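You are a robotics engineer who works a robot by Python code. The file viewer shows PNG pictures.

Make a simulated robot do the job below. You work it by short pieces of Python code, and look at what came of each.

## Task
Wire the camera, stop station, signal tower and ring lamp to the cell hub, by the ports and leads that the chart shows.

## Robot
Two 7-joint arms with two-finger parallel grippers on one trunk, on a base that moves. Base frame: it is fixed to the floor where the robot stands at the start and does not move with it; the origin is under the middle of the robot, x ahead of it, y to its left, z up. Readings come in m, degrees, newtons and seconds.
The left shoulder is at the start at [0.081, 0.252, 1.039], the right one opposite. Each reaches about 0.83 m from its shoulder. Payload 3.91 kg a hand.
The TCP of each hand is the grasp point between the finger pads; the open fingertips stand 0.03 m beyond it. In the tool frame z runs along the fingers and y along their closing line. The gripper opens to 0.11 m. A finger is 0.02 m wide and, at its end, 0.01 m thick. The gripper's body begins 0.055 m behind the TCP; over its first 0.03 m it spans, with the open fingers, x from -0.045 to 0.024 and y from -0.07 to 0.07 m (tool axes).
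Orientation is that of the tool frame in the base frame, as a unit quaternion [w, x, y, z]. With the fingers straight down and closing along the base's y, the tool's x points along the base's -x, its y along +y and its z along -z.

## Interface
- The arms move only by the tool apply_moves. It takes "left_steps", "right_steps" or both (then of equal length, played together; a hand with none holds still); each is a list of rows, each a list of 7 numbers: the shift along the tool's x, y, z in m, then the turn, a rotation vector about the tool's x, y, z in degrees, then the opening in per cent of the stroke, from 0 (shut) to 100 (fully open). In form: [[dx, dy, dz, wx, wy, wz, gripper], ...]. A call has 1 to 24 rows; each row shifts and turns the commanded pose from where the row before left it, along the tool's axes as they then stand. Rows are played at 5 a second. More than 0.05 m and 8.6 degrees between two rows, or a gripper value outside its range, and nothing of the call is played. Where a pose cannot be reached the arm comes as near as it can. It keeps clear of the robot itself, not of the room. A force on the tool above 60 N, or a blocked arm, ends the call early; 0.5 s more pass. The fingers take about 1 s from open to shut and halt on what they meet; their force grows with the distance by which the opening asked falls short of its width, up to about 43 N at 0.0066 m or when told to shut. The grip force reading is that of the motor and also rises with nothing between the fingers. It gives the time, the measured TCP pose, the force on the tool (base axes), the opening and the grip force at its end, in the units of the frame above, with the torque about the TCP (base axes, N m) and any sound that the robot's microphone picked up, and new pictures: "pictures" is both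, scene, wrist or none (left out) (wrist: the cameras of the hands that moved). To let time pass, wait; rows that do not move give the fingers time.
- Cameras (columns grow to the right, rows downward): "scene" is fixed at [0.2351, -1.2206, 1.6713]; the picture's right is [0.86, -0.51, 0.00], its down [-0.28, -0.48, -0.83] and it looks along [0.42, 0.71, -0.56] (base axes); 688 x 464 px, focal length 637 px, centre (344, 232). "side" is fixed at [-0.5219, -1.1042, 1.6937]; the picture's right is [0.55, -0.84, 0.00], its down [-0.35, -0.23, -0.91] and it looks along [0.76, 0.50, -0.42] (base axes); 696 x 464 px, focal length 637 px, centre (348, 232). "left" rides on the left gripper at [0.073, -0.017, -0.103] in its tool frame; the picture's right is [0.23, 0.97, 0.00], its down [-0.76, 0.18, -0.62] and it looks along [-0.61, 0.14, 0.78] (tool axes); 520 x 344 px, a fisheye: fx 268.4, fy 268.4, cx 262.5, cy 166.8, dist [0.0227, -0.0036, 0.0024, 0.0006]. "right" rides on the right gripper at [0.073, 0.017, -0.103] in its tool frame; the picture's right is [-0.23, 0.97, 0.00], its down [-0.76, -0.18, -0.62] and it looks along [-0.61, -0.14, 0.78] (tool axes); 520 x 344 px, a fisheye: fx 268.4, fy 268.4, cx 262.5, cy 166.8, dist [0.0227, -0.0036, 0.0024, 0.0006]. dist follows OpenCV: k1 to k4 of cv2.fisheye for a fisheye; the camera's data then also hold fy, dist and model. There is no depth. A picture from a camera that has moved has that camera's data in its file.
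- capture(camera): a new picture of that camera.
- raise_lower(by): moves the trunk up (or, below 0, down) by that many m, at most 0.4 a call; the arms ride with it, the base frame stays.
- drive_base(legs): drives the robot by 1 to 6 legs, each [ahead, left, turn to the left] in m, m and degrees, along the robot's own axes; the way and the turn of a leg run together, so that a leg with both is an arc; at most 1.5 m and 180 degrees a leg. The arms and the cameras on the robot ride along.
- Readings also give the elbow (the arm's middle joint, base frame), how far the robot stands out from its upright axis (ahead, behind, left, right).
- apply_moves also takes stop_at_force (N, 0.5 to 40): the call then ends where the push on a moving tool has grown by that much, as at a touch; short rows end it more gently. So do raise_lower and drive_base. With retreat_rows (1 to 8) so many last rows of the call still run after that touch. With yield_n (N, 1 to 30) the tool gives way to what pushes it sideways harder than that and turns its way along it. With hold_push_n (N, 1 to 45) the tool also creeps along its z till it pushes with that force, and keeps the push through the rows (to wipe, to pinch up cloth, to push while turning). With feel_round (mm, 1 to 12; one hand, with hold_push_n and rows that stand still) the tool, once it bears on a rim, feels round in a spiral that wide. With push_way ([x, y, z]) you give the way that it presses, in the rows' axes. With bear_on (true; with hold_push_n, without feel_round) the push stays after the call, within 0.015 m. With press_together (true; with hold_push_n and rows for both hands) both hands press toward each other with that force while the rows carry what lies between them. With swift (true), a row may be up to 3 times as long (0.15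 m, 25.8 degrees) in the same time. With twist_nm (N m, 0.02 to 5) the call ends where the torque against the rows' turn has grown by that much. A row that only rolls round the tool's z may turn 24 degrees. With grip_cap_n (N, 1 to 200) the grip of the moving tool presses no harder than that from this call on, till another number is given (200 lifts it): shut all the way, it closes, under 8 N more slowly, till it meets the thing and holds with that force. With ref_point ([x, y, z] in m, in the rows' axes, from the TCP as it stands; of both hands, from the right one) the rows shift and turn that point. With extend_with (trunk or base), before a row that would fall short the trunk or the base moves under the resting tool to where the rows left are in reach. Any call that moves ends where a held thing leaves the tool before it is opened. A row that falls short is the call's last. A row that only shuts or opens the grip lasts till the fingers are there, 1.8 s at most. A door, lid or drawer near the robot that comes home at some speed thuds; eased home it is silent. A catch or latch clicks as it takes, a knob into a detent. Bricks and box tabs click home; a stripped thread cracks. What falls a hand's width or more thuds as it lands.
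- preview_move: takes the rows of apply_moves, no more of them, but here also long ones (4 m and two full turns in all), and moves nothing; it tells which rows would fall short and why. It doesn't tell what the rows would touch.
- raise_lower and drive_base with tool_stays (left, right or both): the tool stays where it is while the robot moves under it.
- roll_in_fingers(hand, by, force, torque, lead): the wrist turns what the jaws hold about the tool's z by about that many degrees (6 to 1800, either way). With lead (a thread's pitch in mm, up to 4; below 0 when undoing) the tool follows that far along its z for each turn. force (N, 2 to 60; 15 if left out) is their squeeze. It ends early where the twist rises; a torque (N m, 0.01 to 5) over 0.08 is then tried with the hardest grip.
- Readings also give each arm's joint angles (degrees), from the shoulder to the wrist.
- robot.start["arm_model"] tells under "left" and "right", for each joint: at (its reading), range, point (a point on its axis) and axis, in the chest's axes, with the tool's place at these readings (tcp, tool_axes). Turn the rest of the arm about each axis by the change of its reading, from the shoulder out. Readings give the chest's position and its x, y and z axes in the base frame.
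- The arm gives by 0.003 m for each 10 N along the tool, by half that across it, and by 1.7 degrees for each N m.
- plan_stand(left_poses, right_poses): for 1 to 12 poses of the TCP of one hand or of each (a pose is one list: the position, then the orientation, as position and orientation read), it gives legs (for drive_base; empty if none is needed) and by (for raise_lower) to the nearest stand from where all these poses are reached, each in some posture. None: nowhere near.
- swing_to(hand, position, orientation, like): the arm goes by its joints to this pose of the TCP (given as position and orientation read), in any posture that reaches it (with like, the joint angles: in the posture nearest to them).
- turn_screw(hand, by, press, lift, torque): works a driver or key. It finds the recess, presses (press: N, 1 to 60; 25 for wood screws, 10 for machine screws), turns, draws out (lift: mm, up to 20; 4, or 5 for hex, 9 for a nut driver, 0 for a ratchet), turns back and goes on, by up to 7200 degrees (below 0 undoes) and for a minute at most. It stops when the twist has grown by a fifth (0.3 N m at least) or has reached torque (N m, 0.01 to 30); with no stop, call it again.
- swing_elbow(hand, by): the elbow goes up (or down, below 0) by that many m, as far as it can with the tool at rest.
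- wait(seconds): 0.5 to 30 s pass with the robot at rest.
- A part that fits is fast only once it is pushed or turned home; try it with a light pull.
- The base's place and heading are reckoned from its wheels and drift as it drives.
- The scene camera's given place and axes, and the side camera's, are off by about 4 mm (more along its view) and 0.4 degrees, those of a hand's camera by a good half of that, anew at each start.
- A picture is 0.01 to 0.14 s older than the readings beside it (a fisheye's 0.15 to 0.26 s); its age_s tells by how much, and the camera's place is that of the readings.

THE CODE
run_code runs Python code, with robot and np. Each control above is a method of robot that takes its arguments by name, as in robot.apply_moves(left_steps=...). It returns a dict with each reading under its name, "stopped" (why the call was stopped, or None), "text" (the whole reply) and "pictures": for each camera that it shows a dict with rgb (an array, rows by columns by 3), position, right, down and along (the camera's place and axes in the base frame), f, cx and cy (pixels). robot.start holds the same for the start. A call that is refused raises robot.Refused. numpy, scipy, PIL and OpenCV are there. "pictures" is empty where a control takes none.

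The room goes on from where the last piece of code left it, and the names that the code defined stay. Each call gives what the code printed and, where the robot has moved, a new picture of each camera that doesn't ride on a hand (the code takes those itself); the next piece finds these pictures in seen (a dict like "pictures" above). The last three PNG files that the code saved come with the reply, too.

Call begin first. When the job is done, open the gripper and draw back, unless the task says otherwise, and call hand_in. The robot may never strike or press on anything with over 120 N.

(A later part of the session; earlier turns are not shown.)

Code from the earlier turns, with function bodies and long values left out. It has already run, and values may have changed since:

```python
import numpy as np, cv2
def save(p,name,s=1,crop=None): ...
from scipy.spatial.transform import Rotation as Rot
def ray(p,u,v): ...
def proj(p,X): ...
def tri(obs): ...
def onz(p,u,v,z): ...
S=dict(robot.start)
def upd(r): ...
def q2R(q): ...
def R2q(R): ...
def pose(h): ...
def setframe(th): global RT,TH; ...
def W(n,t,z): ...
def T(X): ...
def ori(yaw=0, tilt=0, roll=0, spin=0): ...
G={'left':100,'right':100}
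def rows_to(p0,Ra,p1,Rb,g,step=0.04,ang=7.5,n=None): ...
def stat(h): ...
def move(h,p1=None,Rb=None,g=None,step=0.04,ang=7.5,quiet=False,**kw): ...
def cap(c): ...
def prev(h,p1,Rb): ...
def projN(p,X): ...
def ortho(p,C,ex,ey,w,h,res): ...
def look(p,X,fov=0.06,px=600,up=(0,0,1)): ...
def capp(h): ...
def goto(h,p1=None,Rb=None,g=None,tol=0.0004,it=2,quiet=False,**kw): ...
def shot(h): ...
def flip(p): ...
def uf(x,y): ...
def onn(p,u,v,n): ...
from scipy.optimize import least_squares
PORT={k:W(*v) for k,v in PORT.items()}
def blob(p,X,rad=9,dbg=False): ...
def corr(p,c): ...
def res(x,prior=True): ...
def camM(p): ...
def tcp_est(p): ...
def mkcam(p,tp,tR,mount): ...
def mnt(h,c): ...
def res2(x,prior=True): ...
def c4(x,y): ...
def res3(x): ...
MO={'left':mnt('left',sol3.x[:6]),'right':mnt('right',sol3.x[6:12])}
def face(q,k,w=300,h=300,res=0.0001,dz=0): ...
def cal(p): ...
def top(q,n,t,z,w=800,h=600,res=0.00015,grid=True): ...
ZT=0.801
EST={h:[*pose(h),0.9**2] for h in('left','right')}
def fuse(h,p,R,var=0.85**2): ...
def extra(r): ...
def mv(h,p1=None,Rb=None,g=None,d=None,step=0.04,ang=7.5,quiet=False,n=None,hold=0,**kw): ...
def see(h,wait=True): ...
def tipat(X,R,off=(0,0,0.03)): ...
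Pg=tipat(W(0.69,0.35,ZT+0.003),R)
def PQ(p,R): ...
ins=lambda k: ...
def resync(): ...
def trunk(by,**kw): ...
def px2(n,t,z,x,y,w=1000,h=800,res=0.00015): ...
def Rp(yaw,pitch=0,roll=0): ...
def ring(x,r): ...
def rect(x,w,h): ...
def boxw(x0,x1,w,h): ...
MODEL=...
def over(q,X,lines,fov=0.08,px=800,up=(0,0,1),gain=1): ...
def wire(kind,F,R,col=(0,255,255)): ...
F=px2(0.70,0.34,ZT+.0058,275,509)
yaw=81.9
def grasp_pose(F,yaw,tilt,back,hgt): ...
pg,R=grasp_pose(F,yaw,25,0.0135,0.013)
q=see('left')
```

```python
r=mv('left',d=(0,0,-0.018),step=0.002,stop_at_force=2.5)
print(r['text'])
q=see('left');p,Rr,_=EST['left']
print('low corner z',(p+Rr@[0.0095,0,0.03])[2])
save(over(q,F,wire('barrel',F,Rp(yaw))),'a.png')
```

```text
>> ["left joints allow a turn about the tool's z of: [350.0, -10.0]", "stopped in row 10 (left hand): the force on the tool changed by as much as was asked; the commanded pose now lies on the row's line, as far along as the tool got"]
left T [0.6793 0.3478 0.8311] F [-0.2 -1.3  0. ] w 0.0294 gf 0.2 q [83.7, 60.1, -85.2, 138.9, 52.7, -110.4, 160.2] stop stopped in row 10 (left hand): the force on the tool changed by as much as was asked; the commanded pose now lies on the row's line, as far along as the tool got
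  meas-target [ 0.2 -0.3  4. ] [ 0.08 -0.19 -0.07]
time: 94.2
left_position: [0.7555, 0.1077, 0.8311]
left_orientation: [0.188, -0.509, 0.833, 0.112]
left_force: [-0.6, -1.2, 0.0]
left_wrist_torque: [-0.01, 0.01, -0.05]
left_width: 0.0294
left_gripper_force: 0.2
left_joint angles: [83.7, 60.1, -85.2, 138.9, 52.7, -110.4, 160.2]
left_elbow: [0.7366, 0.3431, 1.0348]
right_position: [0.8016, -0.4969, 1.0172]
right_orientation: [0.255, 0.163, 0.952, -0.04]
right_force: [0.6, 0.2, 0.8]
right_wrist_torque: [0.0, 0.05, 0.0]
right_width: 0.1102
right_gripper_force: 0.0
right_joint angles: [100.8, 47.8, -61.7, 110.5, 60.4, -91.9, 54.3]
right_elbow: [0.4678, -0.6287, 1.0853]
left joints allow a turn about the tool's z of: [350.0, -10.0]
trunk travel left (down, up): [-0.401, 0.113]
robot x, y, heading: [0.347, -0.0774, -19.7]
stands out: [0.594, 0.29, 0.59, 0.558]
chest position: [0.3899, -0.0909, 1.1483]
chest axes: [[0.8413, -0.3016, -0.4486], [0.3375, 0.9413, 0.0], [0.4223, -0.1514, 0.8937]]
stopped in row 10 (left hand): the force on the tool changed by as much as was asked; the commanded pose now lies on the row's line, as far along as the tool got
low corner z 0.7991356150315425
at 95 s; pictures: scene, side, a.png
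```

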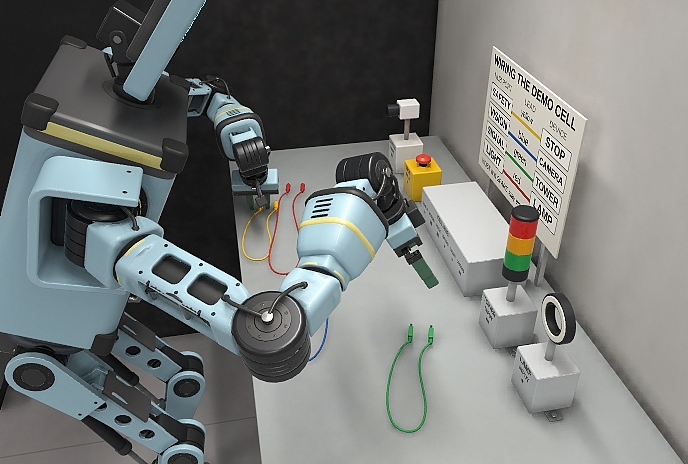

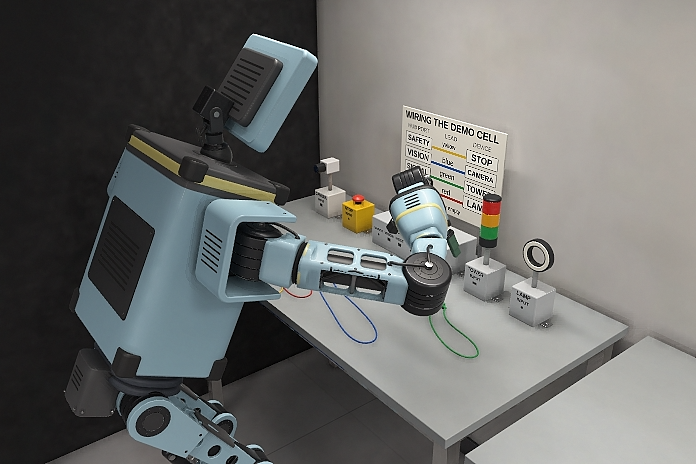

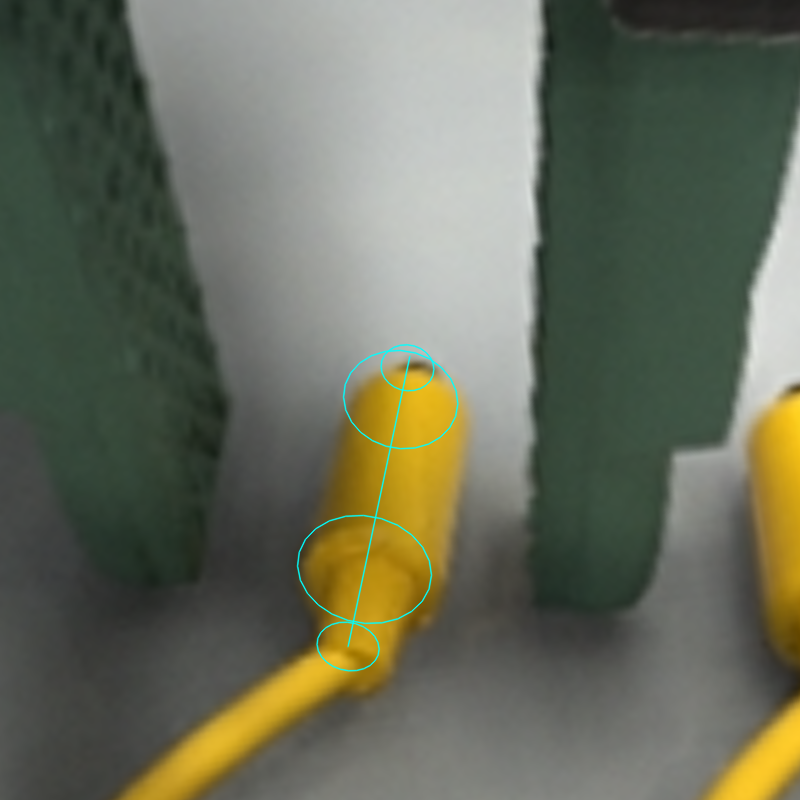

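```python
ZT=0.7998
mv('left',d=(0.0008,0,0.0004))
mv('left',g=0,hold=5)
q0=see('left')
mv('left',d=(0,0,0.04),step=0.015)
q=see('left')
F=F+W(0.001,0,-0.0012)
HOLD={}
HOLD['left']=(q0['tR'].T@(F-q0['tp']),q0['tR'].T@Rp(yaw));print(HOLD)
HOLD['left'][0][1]=0
def held(h,q=None):
    p,R=(EST[h][:2] if q is None else (q['tp'],q['tR']));return p+R@HOLD[h][0],R@HOLD[h][1]
Fh,Rh=held('left',q)
save(np.hstack([over(q0,held('left',q0)[0],wire('barrel',*held('left',q0)),0.06,700),over(q,Fh,wire('barrel',Fh,Rh),0.06,700)]),'a.png')
```

```text
>> ["left joints allow a turn about the tool's z of: [350.0, -10.0]"]
left T [0.68   0.3485 0.8328] F [-0.6 -0.2 -0.5] w 0.0294 gf 0.1 q [83.8, 60.2, -85.1, 138.7, 52.8, -110.3, 159.9] stop None
  meas-target [0.3 0.5 2.1] [-0.06 -0.06 -0.02]
  >> ["left joints allow a turn about the tool's z of: [350.0, -10.0]"]
left T [0.6801 0.3485 0.8328] F [ 0.1 -0.3 -0.2] w 0.0109 gf 43.3 q [83.8, 60.2, -85.1, 138.7, 52.7, -110.2, 159.9] stop None
  meas-target [0.3 0.4 1.4] [-0.04 -0.04 -0.01]
  >> ["left joints allow a turn about the tool's z of: [340.0, -10.0]"]
left T [0.6792 0.3488 0.8691] F [-0.6 -0.2  0.1] w 0.0109 gf 42.8 q [86.9, 60.9, -80.8, 141.7, 59.3, -114.3, 160.2] stop None
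  meas-target [-0.5  0.2 -2.3] [-0.09  0.07 -0.03]
{'left': (array([-0.0122, -0.0011,  0.0343]), array([[-0.9046, -0.0011, -0.4262],
       [ 0.0015,  1.    , -0.0057],
       [ 0.4262, -0.0058, -0.9046]]))}
at 99 s; pictures: scene, side, a.png
```

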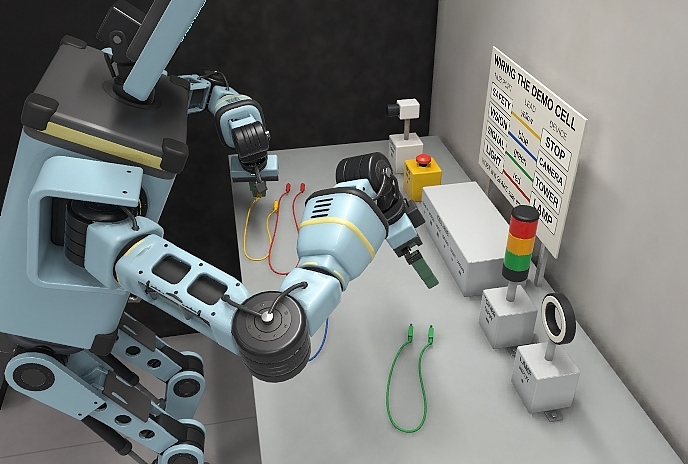

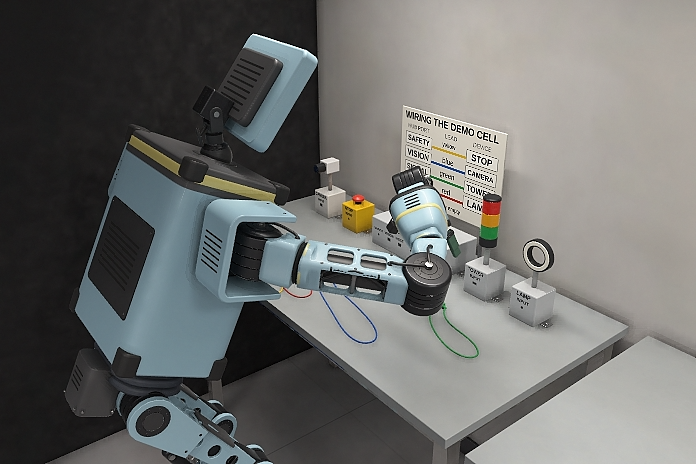

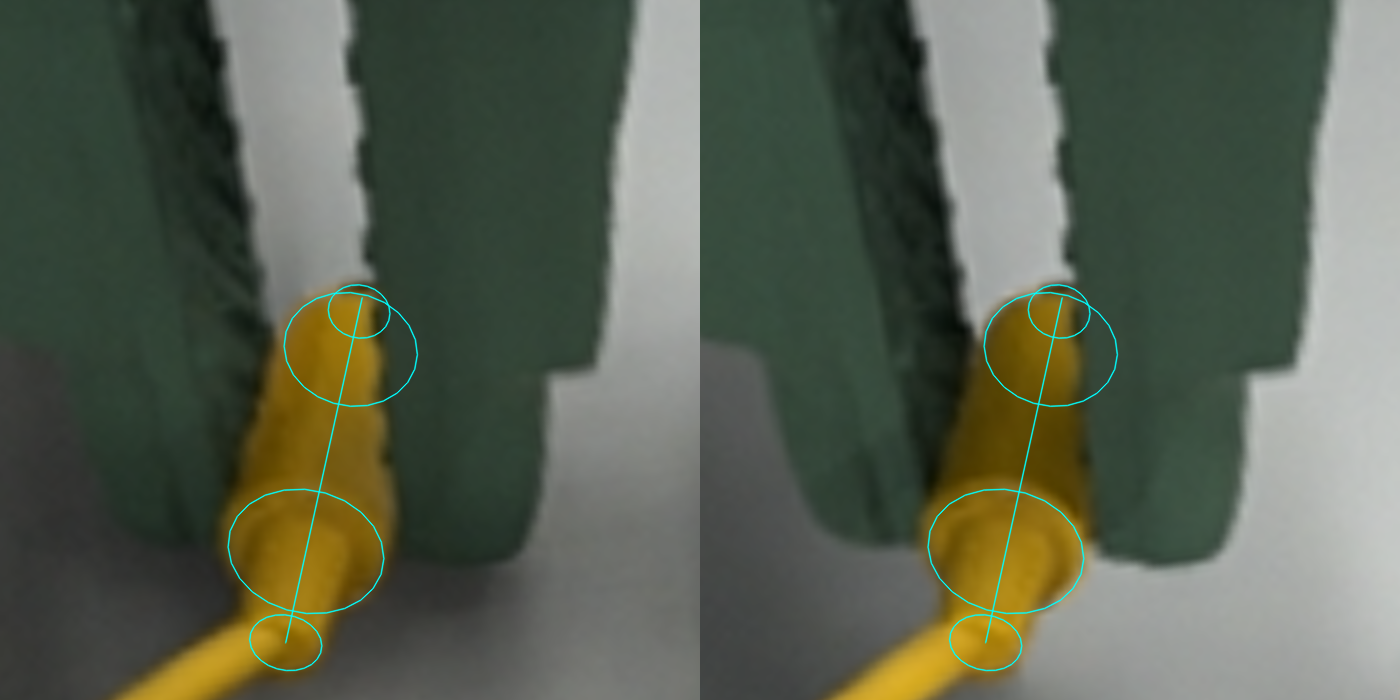

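```python
def plugpose(h,F,Rpl):
    R=Rpl@HOLD[h][1].T;return F-R@HOLD[h][0],R
mv('left',W(0.76,0.32,0.92),ori(50,25),step=0.02)
mv('left',W(0.88,0.25,0.92),ori(10,25),step=0.02)
trunk(-0.1,tool_stays='left')
mv('left',*plugpose('left',PORT['SAFETY']+W(-0.025,0,0),Rp(0)),step=0.02)
q=see('left')
save(flip(q),'a.png',2)
prev('right',W(0.98,0.07,0.86),ori(70,35))
```

```text
>> ["left joints allow a turn about the tool's z of: [310.0, -50.0]"]
left T [0.7604 0.3186 0.9198] F [ 0.2 -0.3 -0.4] w 0.0109 gf 43.0 q [100.6, 57.0, -82.1, 135.7, 60.0, -107.5, 125.1] stop None
  meas-target [ 0.4 -1.4 -0.2] [0.15 0.35 0.08]
  >> ["left joints allow a turn about the tool's z of: [270.0, -120.0]"]
left T [0.8823 0.248  0.9216] F [-0.  -0.5 -0.9] w 0.0109 gf 43.0 q [105.2, 46.7, -84.2, 115.5, 57.7, -86.3, 79.8] stop None
  meas-target [ 2.3 -2.   1.6] [-0.12  0.45  0.16]
chest [0.4165 0.0412 1.0502] [-0.301, 0.213]
  >> ["left joints allow a turn about the tool's z of: [230.0, -170.0]"]
left T [1.0206 0.1898 0.8659] F [-0.3 -0.   0.2] w 0.0109 gf 43.4 q [116.2, 29.2, -79.5, 84.9, 62.0, -81.7, 55.8] stop None
  meas-target [-1.6  2.  -1.1] [ 0.17 -0.28  0.07]
every row is in reach
at 107 s; pictures: scene, side, a.png
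```

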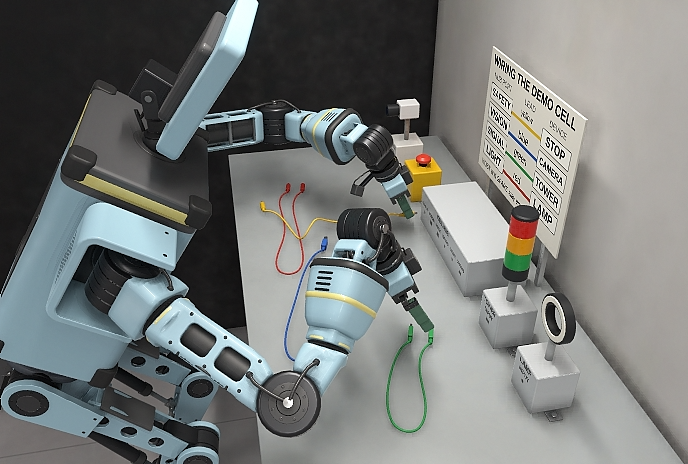

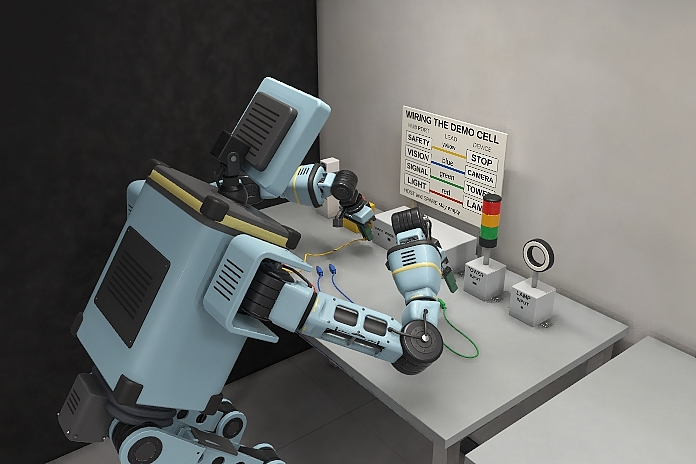

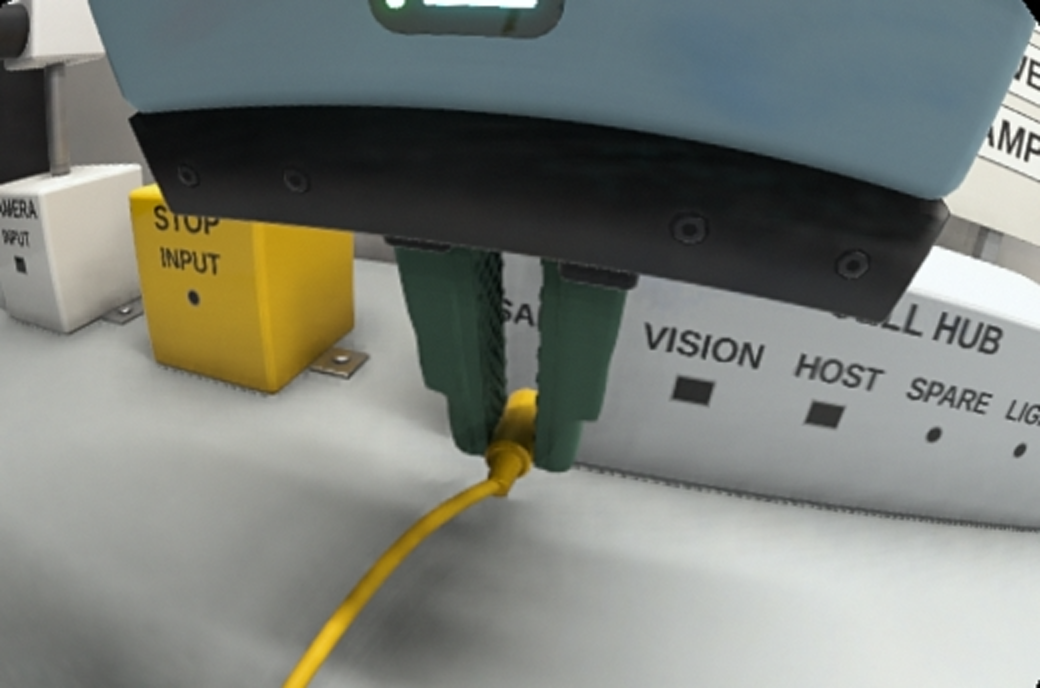

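```python
USED=set()
def localize(q,upd_est=True,rad=7,verbose=True,sp=0.001,sr=0.002):
    h=q['h'];ob=[]
    for k,X in PORT.items():
        if k in USED or np.linalg.norm(X-q['position'])>0.40: continue
        b=blob(q,X,rad)
        if b is not None: ob.append((k,np.array(b)))
    if not ob: print('no ports');return q
    mk=lambda x: mkcam(q,q['tp']+x[:3],Rot.from_rotvec(x[3:]).as_matrix()@q['tR'],MO[h])
    f=lambda x: np.concatenate([np.concatenate([(proj(mk(x),PORT[k])-b)/0.15 for k,b in ob]),x/np.array([sp]*3+[sr]*3)])
    s=least_squares(f,np.zeros(6),x_scale=0.001,loss='soft_l1',f_scale=2.0);q2=mk(s.x)
    if verbose: print('loc',h,[k for k,b in ob],'d',(T(s.x[:3])*1000).round(2),np.degrees(T(s.x[3:])).round(2),'res',np.abs(f(s.x)[:-6]*0.15).max().round(2))
    if upd_est: EST[h]=[q2['tp'],q2['tR'],0.25**2]
    return q2
q=localize(q)
print('plug-port',T(held('left')[0]-PORT['SAFETY'])*1000)
print(T(S['right_elbow']))
mv('right',W(0.95,-0.05,0.92),ori(45,30))
mv('right',W(0.985,0.06,0.865),ori(70,35))
print(T(S['right_elbow']))
qr=localize(see('right'))
q=localize(see('left'))
def portw(k,col=(255,0,255)):
    sz={'CAM':(.0135,.0097),'VISION':(.0135,.0097),'HOST':(.0135,.0097),'SIGNAL':(.014,.0063),'TOWER':(.014,.0063)}
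    ln=rect(0,*sz[k]) if k in sz else ring(0,.0035)
    return [(col,[PORT[k]+RT@v for v in ln])]
save(flip(qr),'a.png',2)
save(over(qr,held('left')[0],wire('barrel',*held('left'))+portw('SAFETY'),0.09,900),'b.png')
```

```text
loc left ['CAM', 'STOP', 'VISION', 'HOST', 'SPARE', 'LIGHT'] d [-0.76  0.69 -0.04] [0.08 0.01 0.  ] res 0.06
plug-port [-26.777    1.864   -1.3982]
[ 0.6648 -0.4109  0.9121]
  >> ["right joints allow a turn about the tool's z of: [180.0, -190.0]"]
right T [ 0.9495 -0.0492  0.9182] F [ 0.4 -0.3 -0.4] w 0.1102 gf 0.1 q [98.6, 23.8, -47.6, 98.5, 61.4, -93.2, 11.5] stop None
  meas-target [-0.5  0.8 -1.8] [-0.16 -0.13  0.15]
  >> ["right joints allow a turn about the tool's z of: [210.0, -150.0]"]
right T [0.9866 0.0581 0.8657] F [ 0.  -0.1  0. ] w 0.1102 gf 0.1 q [99.0, 9.3, -51.9, 74.4, 67.1, -79.4, -19.8] stop None
  meas-target [ 1.6 -1.9  0.7] [ 0.07 -0.03  0.04]
[ 0.7403 -0.2466  0.9217]
loc right ['SAFETY', 'VISION', 'SPARE', 'LIGHT'] d [ 0.98 -0.56 -0.12] [ 0.12  0.   -0.07] res 0.08
loc left ['CAM', 'STOP', 'VISION', 'HOST'] d [-0.13  0.15  0.09] [ 0.01 -0.    0.03] res 0.04
at 111 s; pictures: scene, side, a.png, b.png
```

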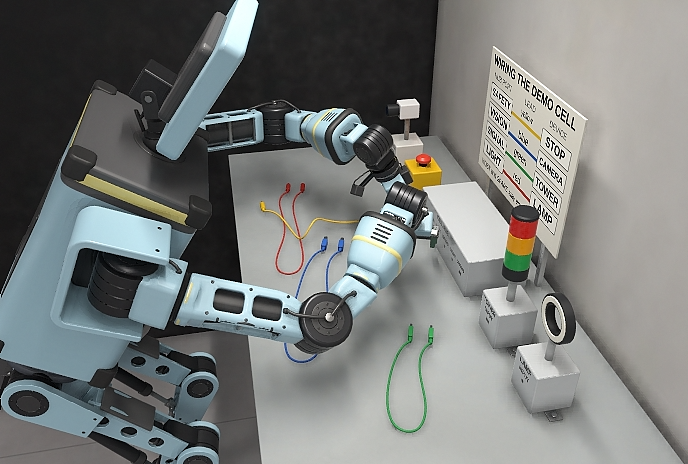

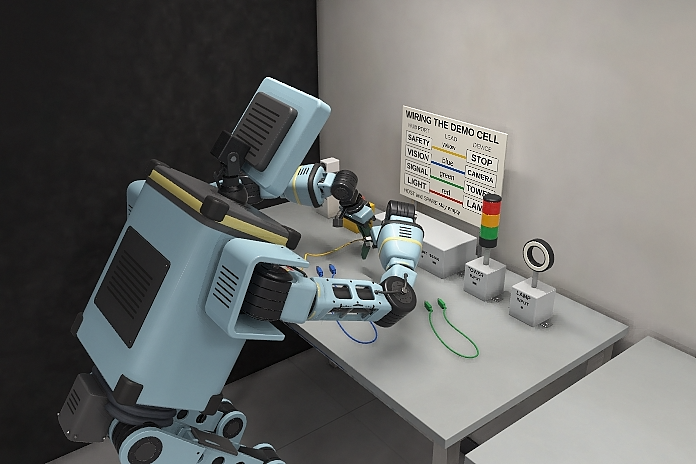

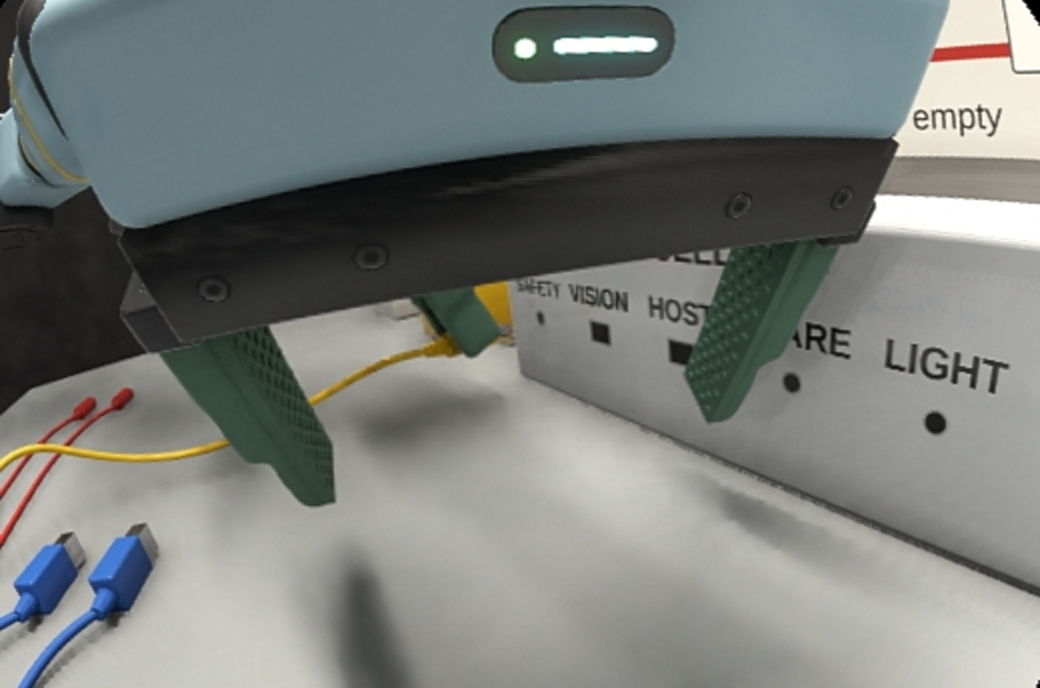

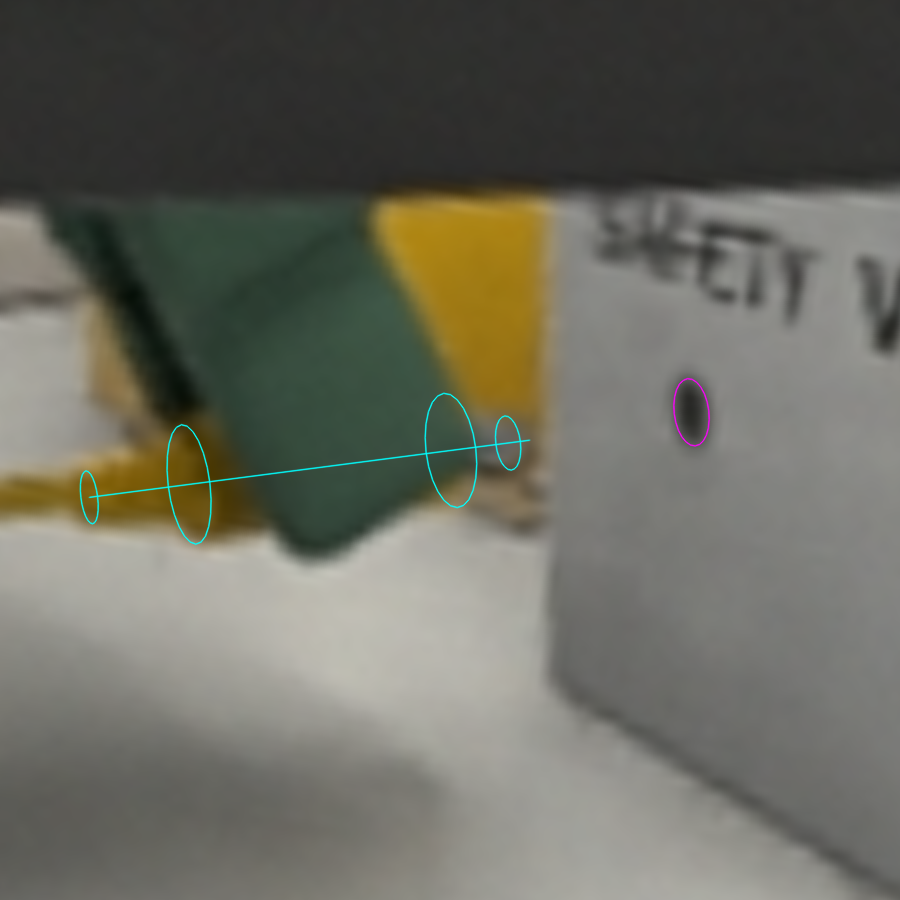

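```python
def rep(h,k):
    F,Rh=held(h);e=Rot.from_matrix(RT.T@Rh).as_euler('ZYX',degrees=True)
    print('plug-port mm',(T(F-PORT[k])*1000).round(2),'ypr',e.round(2))
def align(h,k,dist,it=2,roll=0):
    for i in range(it):
        mv(h,*plugpose(h,PORT[k]+W(-dist,0,0),Rp(0,0,roll)),step=0.01,quiet=True)
        q=localize(see(h));rep(h,k)
        if np.linalg.norm(T(held(h)[0]-PORT[k])[1:])<0.0003: break
    return q
q=align('left','SAFETY',0.013,3)
r=mv('left',d=(0.015,0,0),step=0.001,stop_at_force=8)
q=localize(see('left'));rep('left','SAFETY');stat('left')
qr=localize(see('right',False))
save(over(qr,held('left')[0],wire('barrel',*held('left'))+portw('SAFETY'),0.09,900),'b.png')
```

```text
>> ["left joints allow a turn about the tool's z of: [230.0, -170.0]"]
loc left ['STOP', 'VISION', 'HOST'] d [-0.49 -0.76  0.46] [ 0.19  0.01 -0.  ] res 0.09
plug-port mm [-13.55  -0.7    0.48] ypr [-0.01 -0.04  0.24]
  >> ["left joints allow a turn about the tool's z of: [230.0, -170.0]"]
loc left ['STOP', 'VISION', 'HOST'] d [ 1.31 -0.75 -0.08] [-0.07 -0.01 -0.18] res 0.14
plug-port mm [-11.5   -1.05   0.07] ypr [-0.26 -0.04 -0.12]
  >> ["left joints allow a turn about the tool's z of: [230.0, -170.0]"]
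loc left ['STOP', 'VISION', 'HOST'] d [0.71 1.14 0.51] [-0.07 -0.01  0.07] res 0.03
plug-port mm [-12.14   1.46   0.59] ypr [ 0.07  0.04 -0.1 ]
  >> ["left joints allow a turn about the tool's z of: [230.0, -170.0]", "stopped in row 14 (left hand): the force on the tool changed by as much as was asked; the commanded pose now lies on the row's line, as far along as the tool got"]
left T [1.044  0.1868 0.8671] F [-1.2 -0.7 -0.3] w 0.0109 gf 42.6 q [116.4, 26.0, -78.4, 77.2, 63.0, -80.5, 51.2] stop stopped in row 14 (left hand): the force on the tool changed by as much as was asked; the commanded pose now lies on the row's line, as far along as the tool got
  meas-target [-6.1 -2.5 -0.5] [ 0.04  0.39 -0.09]
loc left ['STOP', 'VISION', 'HOST', 'SPARE'] d [0.16 0.54 0.38] [ 0.03 -0.   -0.11] res 1.36
plug-port mm [-4.06  0.03 -0.22] ypr [-0.21  0.26 -0.25]
left T [1.0438 0.187  0.8669] F [-0.7 -1.9 -2.5] w 0.0109 gf 42.6 q [116.3, 26.3, -78.4, 77.7, 62.8, -80.2, 51.4] stop None
loc right ['VISION', 'SPARE', 'LIGHT'] d [ 0.22 -0.05 -0.1 ] [ 0.04  0.   -0.02] res 0.04
at 118 s; pictures: scene, side, b.png
```

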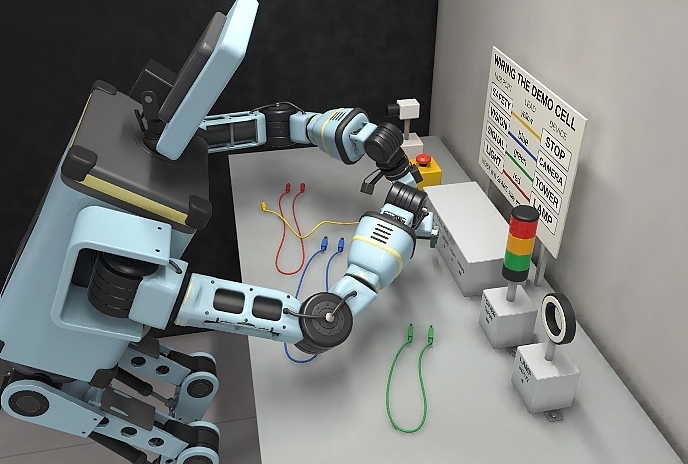

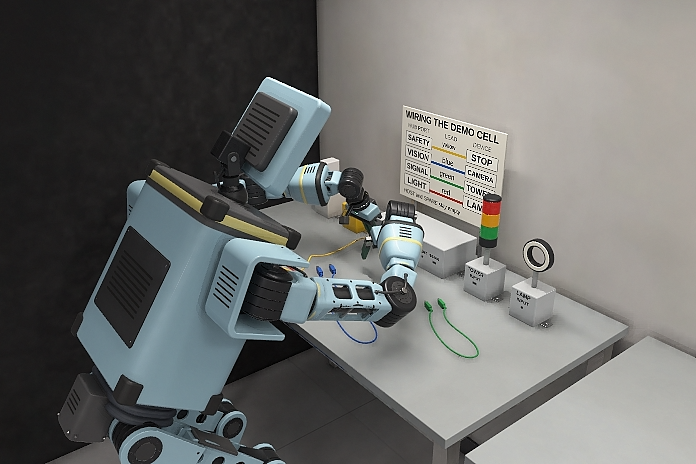

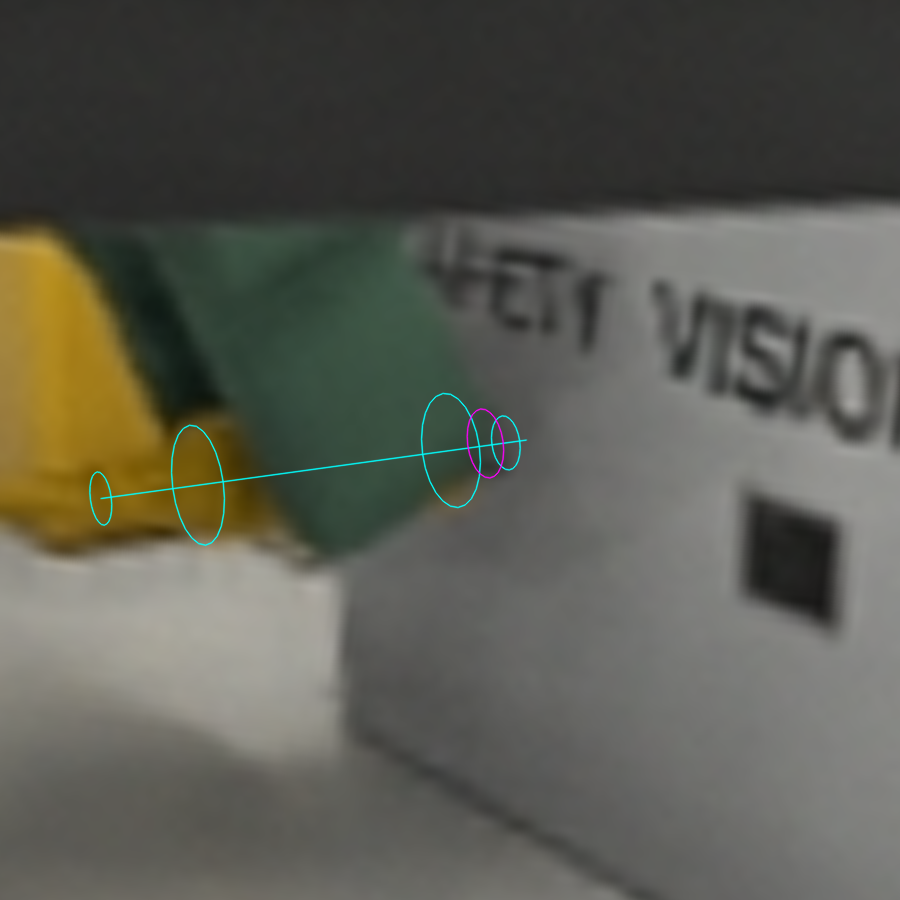

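```python
r=mv('left',d=(0.010,0,0),step=0.001,stop_at_force=20)
print(r['text'])
q=localize(see('left'));rep('left','SAFETY');stat('left')
qr=localize(see('right',False))
save(over(qr,held('left')[0],wire('barrel',*held('left'))+portw('SAFETY'),0.09,900),'b.png')
save(over(q,held('left')[0],wire('barrel',*held('left'))+portw('SAFETY'),0.06,700),'a.png')
```

```text
>> ["left joints allow a turn about the tool's z of: [220.0, -170.0]", 'heard: snap']
left T [1.047  0.1882 0.8678] F [-13.6  -1.1  -1.7] w 0.0109 gf 42.9 q [116.4, 25.1, -78.1, 74.8, 63.4, -80.3, 49.6] stop None
  meas-target [-6.3  0.1  0.9] [0.08 0.51 0.06]
time: 120.4
left_position: [1.0512, -0.163, 0.8678]
left_orientation: [0.208, 0.162, 0.964, -0.041]
left_force: [-13.2, 3.4, -1.7]
left_wrist_torque: [0.06, 0.36, -0.05]
left_width: 0.0109
left_gripper_force: 42.9
left_joint angles: [116.4, 25.1, -78.1, 74.8, 63.4, -80.3, 49.6]
left_elbow: [0.8405, 0.1382, 1.0066]
right_position: [0.9511, -0.2645, 0.8656]
right_orientation: [0.273, -0.409, 0.861, 0.129]
right_force: [-0.2, -0.1, -0.1]
right_wrist_torque: [-0.01, 0.01, 0.0]
right_width: 0.1102
right_gripper_force: 0.0
right_joint angles: [98.9, 9.4, -51.9, 74.6, 67.0, -79.3, -19.6]
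right_elbow: [0.6151, -0.4724, 0.9185]
left joints allow a turn about the tool's z of: [220.0, -170.0]
trunk travel left (down, up): [-0.302, 0.212]
robot x, y, heading: [0.3469, -0.0773, -19.7]
stands out: [0.716, 0.316, 0.441, 0.362]
chest position: [0.4049, -0.0957, 1.0519]
chest axes: [[0.7855, -0.2815, -0.5512], [0.3374, 0.9414, 0.0001], [0.5188, -0.186, 0.8344]]
heard: snap
loc left ['STOP', 'VISION', 'HOST'] d [ 1.04 -0.15  0.2 ] [ 0.05 -0.01 -0.03] res 0.03
plug-port mm [ 1.23 -0.12 -0.33] ypr [-0.17  0.78 -0.33]
left T [1.047  0.1882 0.8679] F [-13.6  -0.9  -2.4] w 0.0109 gf 43.5 q [116.4, 25.0, -78.1, 74.8, 63.5, -80.3, 49.6] stop None
loc right ['VISION', 'SPARE', 'LIGHT'] d [-0.76  0.08  0.65] [ 0.   -0.01  0.02] res 0.06
at 121 s; pictures: scene, side, b.png, a.png
```

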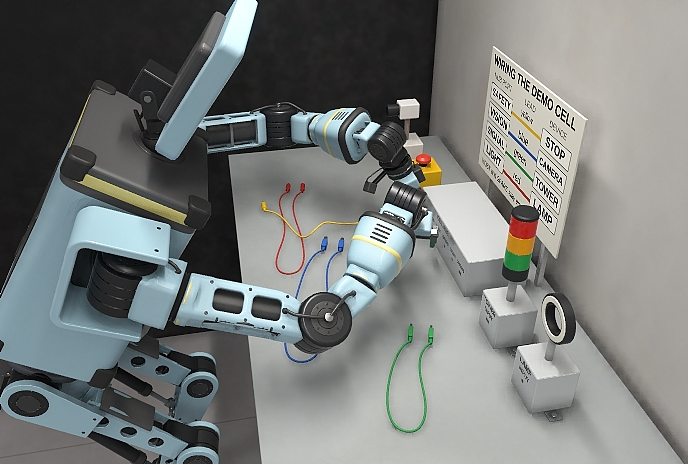

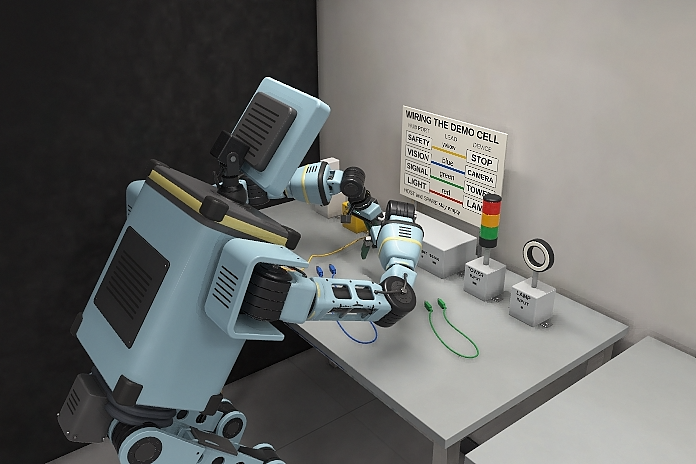

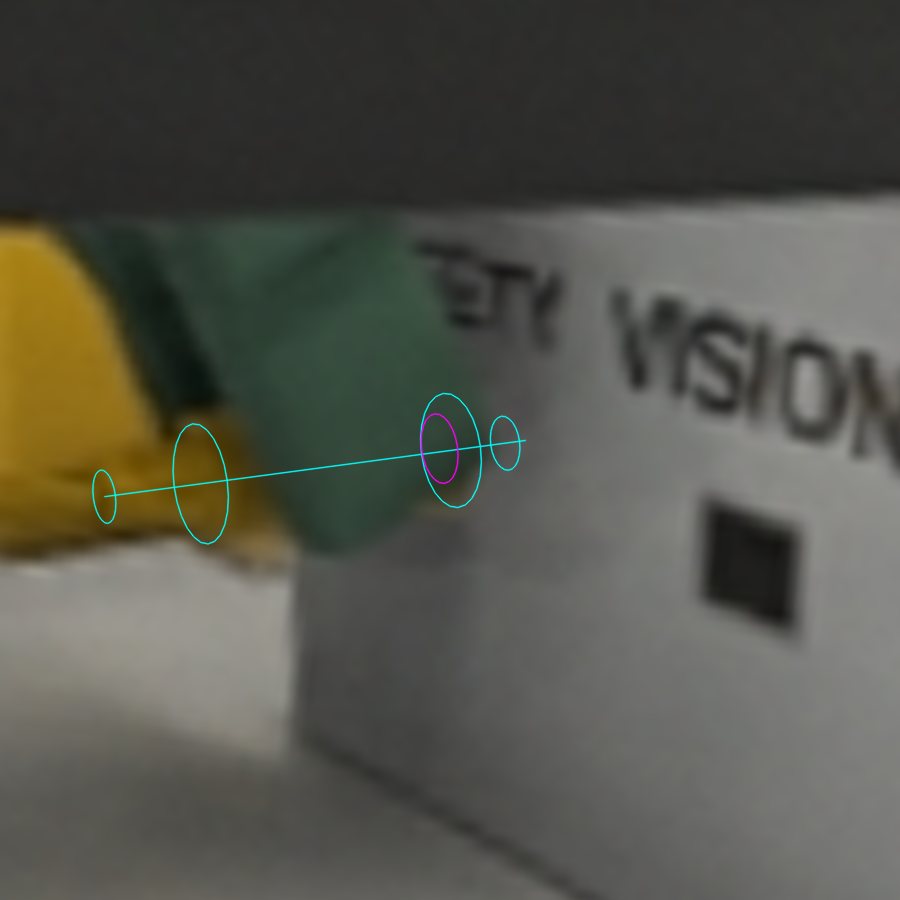

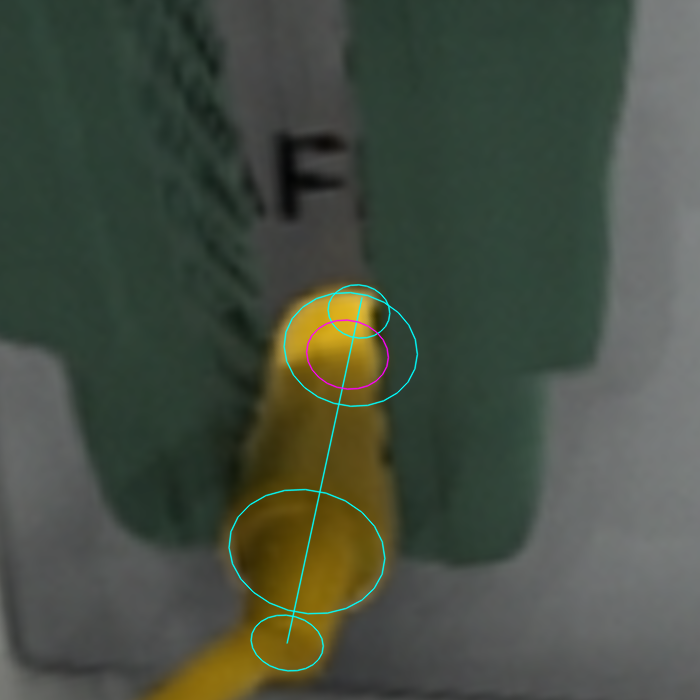

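```python
def raw(h,d,n=1,g=None,hold=0,**kw):
    if g is not None: G[h]=g
    R=EST[h][1];v=R.T@W(*d)/n
    rows=[[*map(float,v),0,0,0,float(G[h])]]*n+[[0,0,0,0,0,0,float(G[h])]]*hold
    r=upd(robot.apply_moves(**{h+'_steps':rows},**kw))
    x=[l for l in r['text'].split('\n') if not l.startswith(('time','left_','right_','trunk travel','robot x','stands out','chest ')) and 'joints allow' not in l]
    EST[h]=[*pose(h),0.85**2]
    print(h,'T',T(pose(h)[0]),'F',T(S[h+'_force']).round(1),'w',S[h+'_width'],x)
    return r
def extra(r):
    t=r['text'].split('\n');std=('time','left_','right_','trunk travel','robot x','stands out','chest ')
    x=[l for l in t if not l.startswith(std) and 'joints allow' not in l]
    if x: print('  >>',x)
raw('left',(-0.002,0,0),2,hold=2)
raw('left',(-0.002,0,0),2,hold=2)
q=localize(see('left'));rep('left','SAFETY')
```

```text
left T [1.0469 0.1881 0.8678] F [-12.6  -1.4  -1.4] w 0.0109 []
left T [1.0468 0.1881 0.8676] F [-5.6 -1.1 -0.8] w 0.0109 []
loc left ['STOP', 'VISION', 'HOST'] d [ 1.98 -0.38 -0.29] [ 0.08 -0.01 -0.02] res 0.06
plug-port mm [ 1.2  -0.08 -0.32] ypr [-0.16  0.33 -0.37]
at 123 s; pictures: scene, side
```

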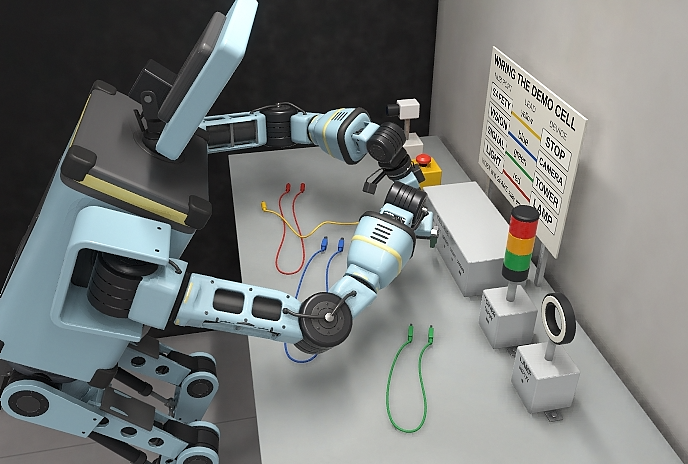

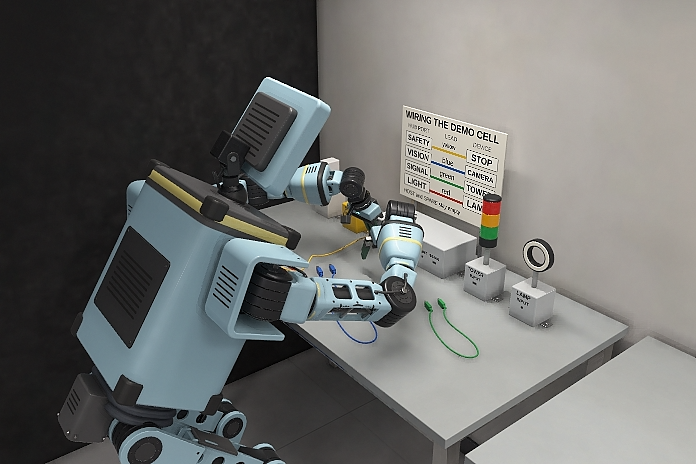

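```python
def tug(h,k,Fp=2.5):
    for i in range(10):
        f=T(S[h+'_force'])[0]
        if f>Fp: break
        raw(h,(-min(0.003,max(0.0007,(Fp+0.5-f)*0.0003)),0,0),2,hold=2)
    q=localize(see(h));rep(h,k);return q
q=tug('left','SAFETY')
```

```text
left T [1.0467 0.1881 0.8675] F [-1.  -0.9 -0.1] w 0.0109 []
left T [1.0465 0.1881 0.8673] F [ 5.5 -1.7 -1.4] w 0.0109 []
loc left ['STOP', 'VISION', 'HOST'] d [1.54 0.04 0.23] [ 0.05 -0.01  0.01] res 0.05
plug-port mm [ 1.16 -0.09 -0.37] ypr [-0.11 -0.38 -0.4 ]
at 126 s; pictures: scene, side
```

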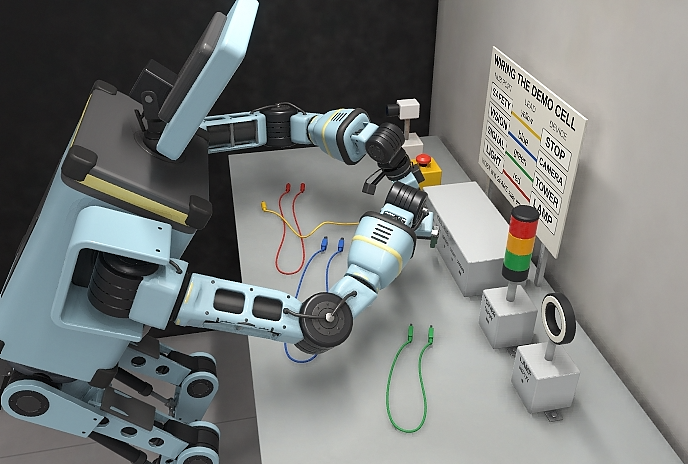

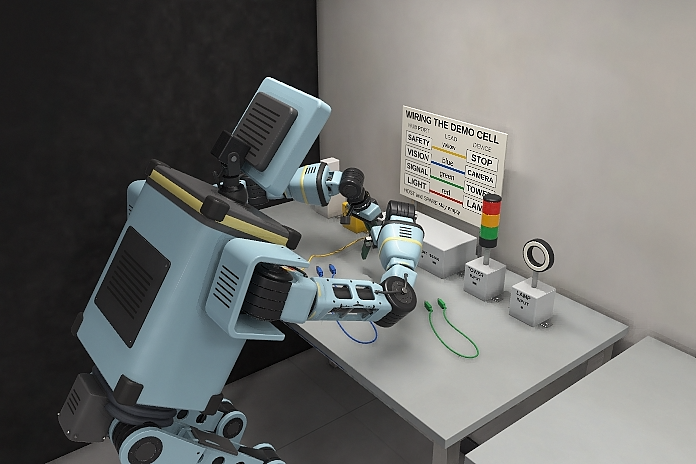

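```python
def release(h,k):
    f=T(S[h+'_force'])[0]
    if f>0: raw(h,(min(0.004,0.0012+f*0.0003),0,0),2,hold=1)
    raw(h,(0,0,0),1,g=30,hold=4)
    mv(h,d=(-0.012,0,0.035),step=0.012,quiet=True);USED.add(k)
release('left','SAFETY')
qr=localize(see('right'))
save(over(qr,PORT['SAFETY'],wire('barrel',PORT['SAFETY'],Rp(0)),0.09,900),'b.png')
mv('right',W(0.95,-0.08,0.93),ori(40,30))
mv('right',W(0.92,-0.25,0.95),ori(0,25))
mv('left',W(0.90,0.28,0.94),ori(0,20))
trunk(0.1,tool_stays='both')
mv('left',W(0.76,0.34,0.91),ori(30,15))
q=see('left')
save(flip(q),'a.png',2)
```

```text
left T [1.0466 0.1881 0.8675] F [-0.7 -0.9 -2.5] w 0.0109 []
left T [1.0491 0.1884 0.8677] F [1.  0.  0.5] w 0.0327 []
loc right ['VISION', 'SPARE', 'LIGHT'] d [ 0.59 -0.02 -0.7 ] [ 0.01  0.01 -0.02] res 0.08
right T [ 0.9485 -0.0777  0.928 ] F [ 1.1  0.9 -0.8] w 0.1102 gf 0.1 q [98.5, 26.7, -45.7, 100.6, 61.0, -95.4, 15.3] stop None
  meas-target [-1.5  2.3 -2. ] [-0.27  0.04 -0.44]
right T [ 0.918  -0.2484  0.9513] F [0.3 0.4 0.6] w 0.1102 gf 0.0 q [100.6, 47.4, -45.0, 110.0, 62.8, -104.5, 45.8] stop None
  meas-target [-2.   1.6  1.3] [-0.29 -0.15 -0.05]
left T [0.9005 0.2779 0.9382] F [ 0.1  0.7 -0.7] w 0.0327 gf 0.1 q [119.0, 50.3, -71.0, 112.5, 75.3, -95.7, 59.7] stop None
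  meas-target [ 0.5 -2.1 -1.8] [-0.06 -0.08  0.05]
chest [0.3984 0.0409 1.1455] [-0.402, 0.112]
left T [0.7616 0.3398 0.9117] F [ 0.8 -0.6  0. ] w 0.0327 gf 0.1 q [98.3, 67.2, -79.1, 134.4, 66.0, -92.6, 96.6] stop None
  meas-target [ 1.6 -0.2  1.7] [ 0.09  0.   -0.22]
at 138 s; pictures: scene, side, b.png, a.png
```

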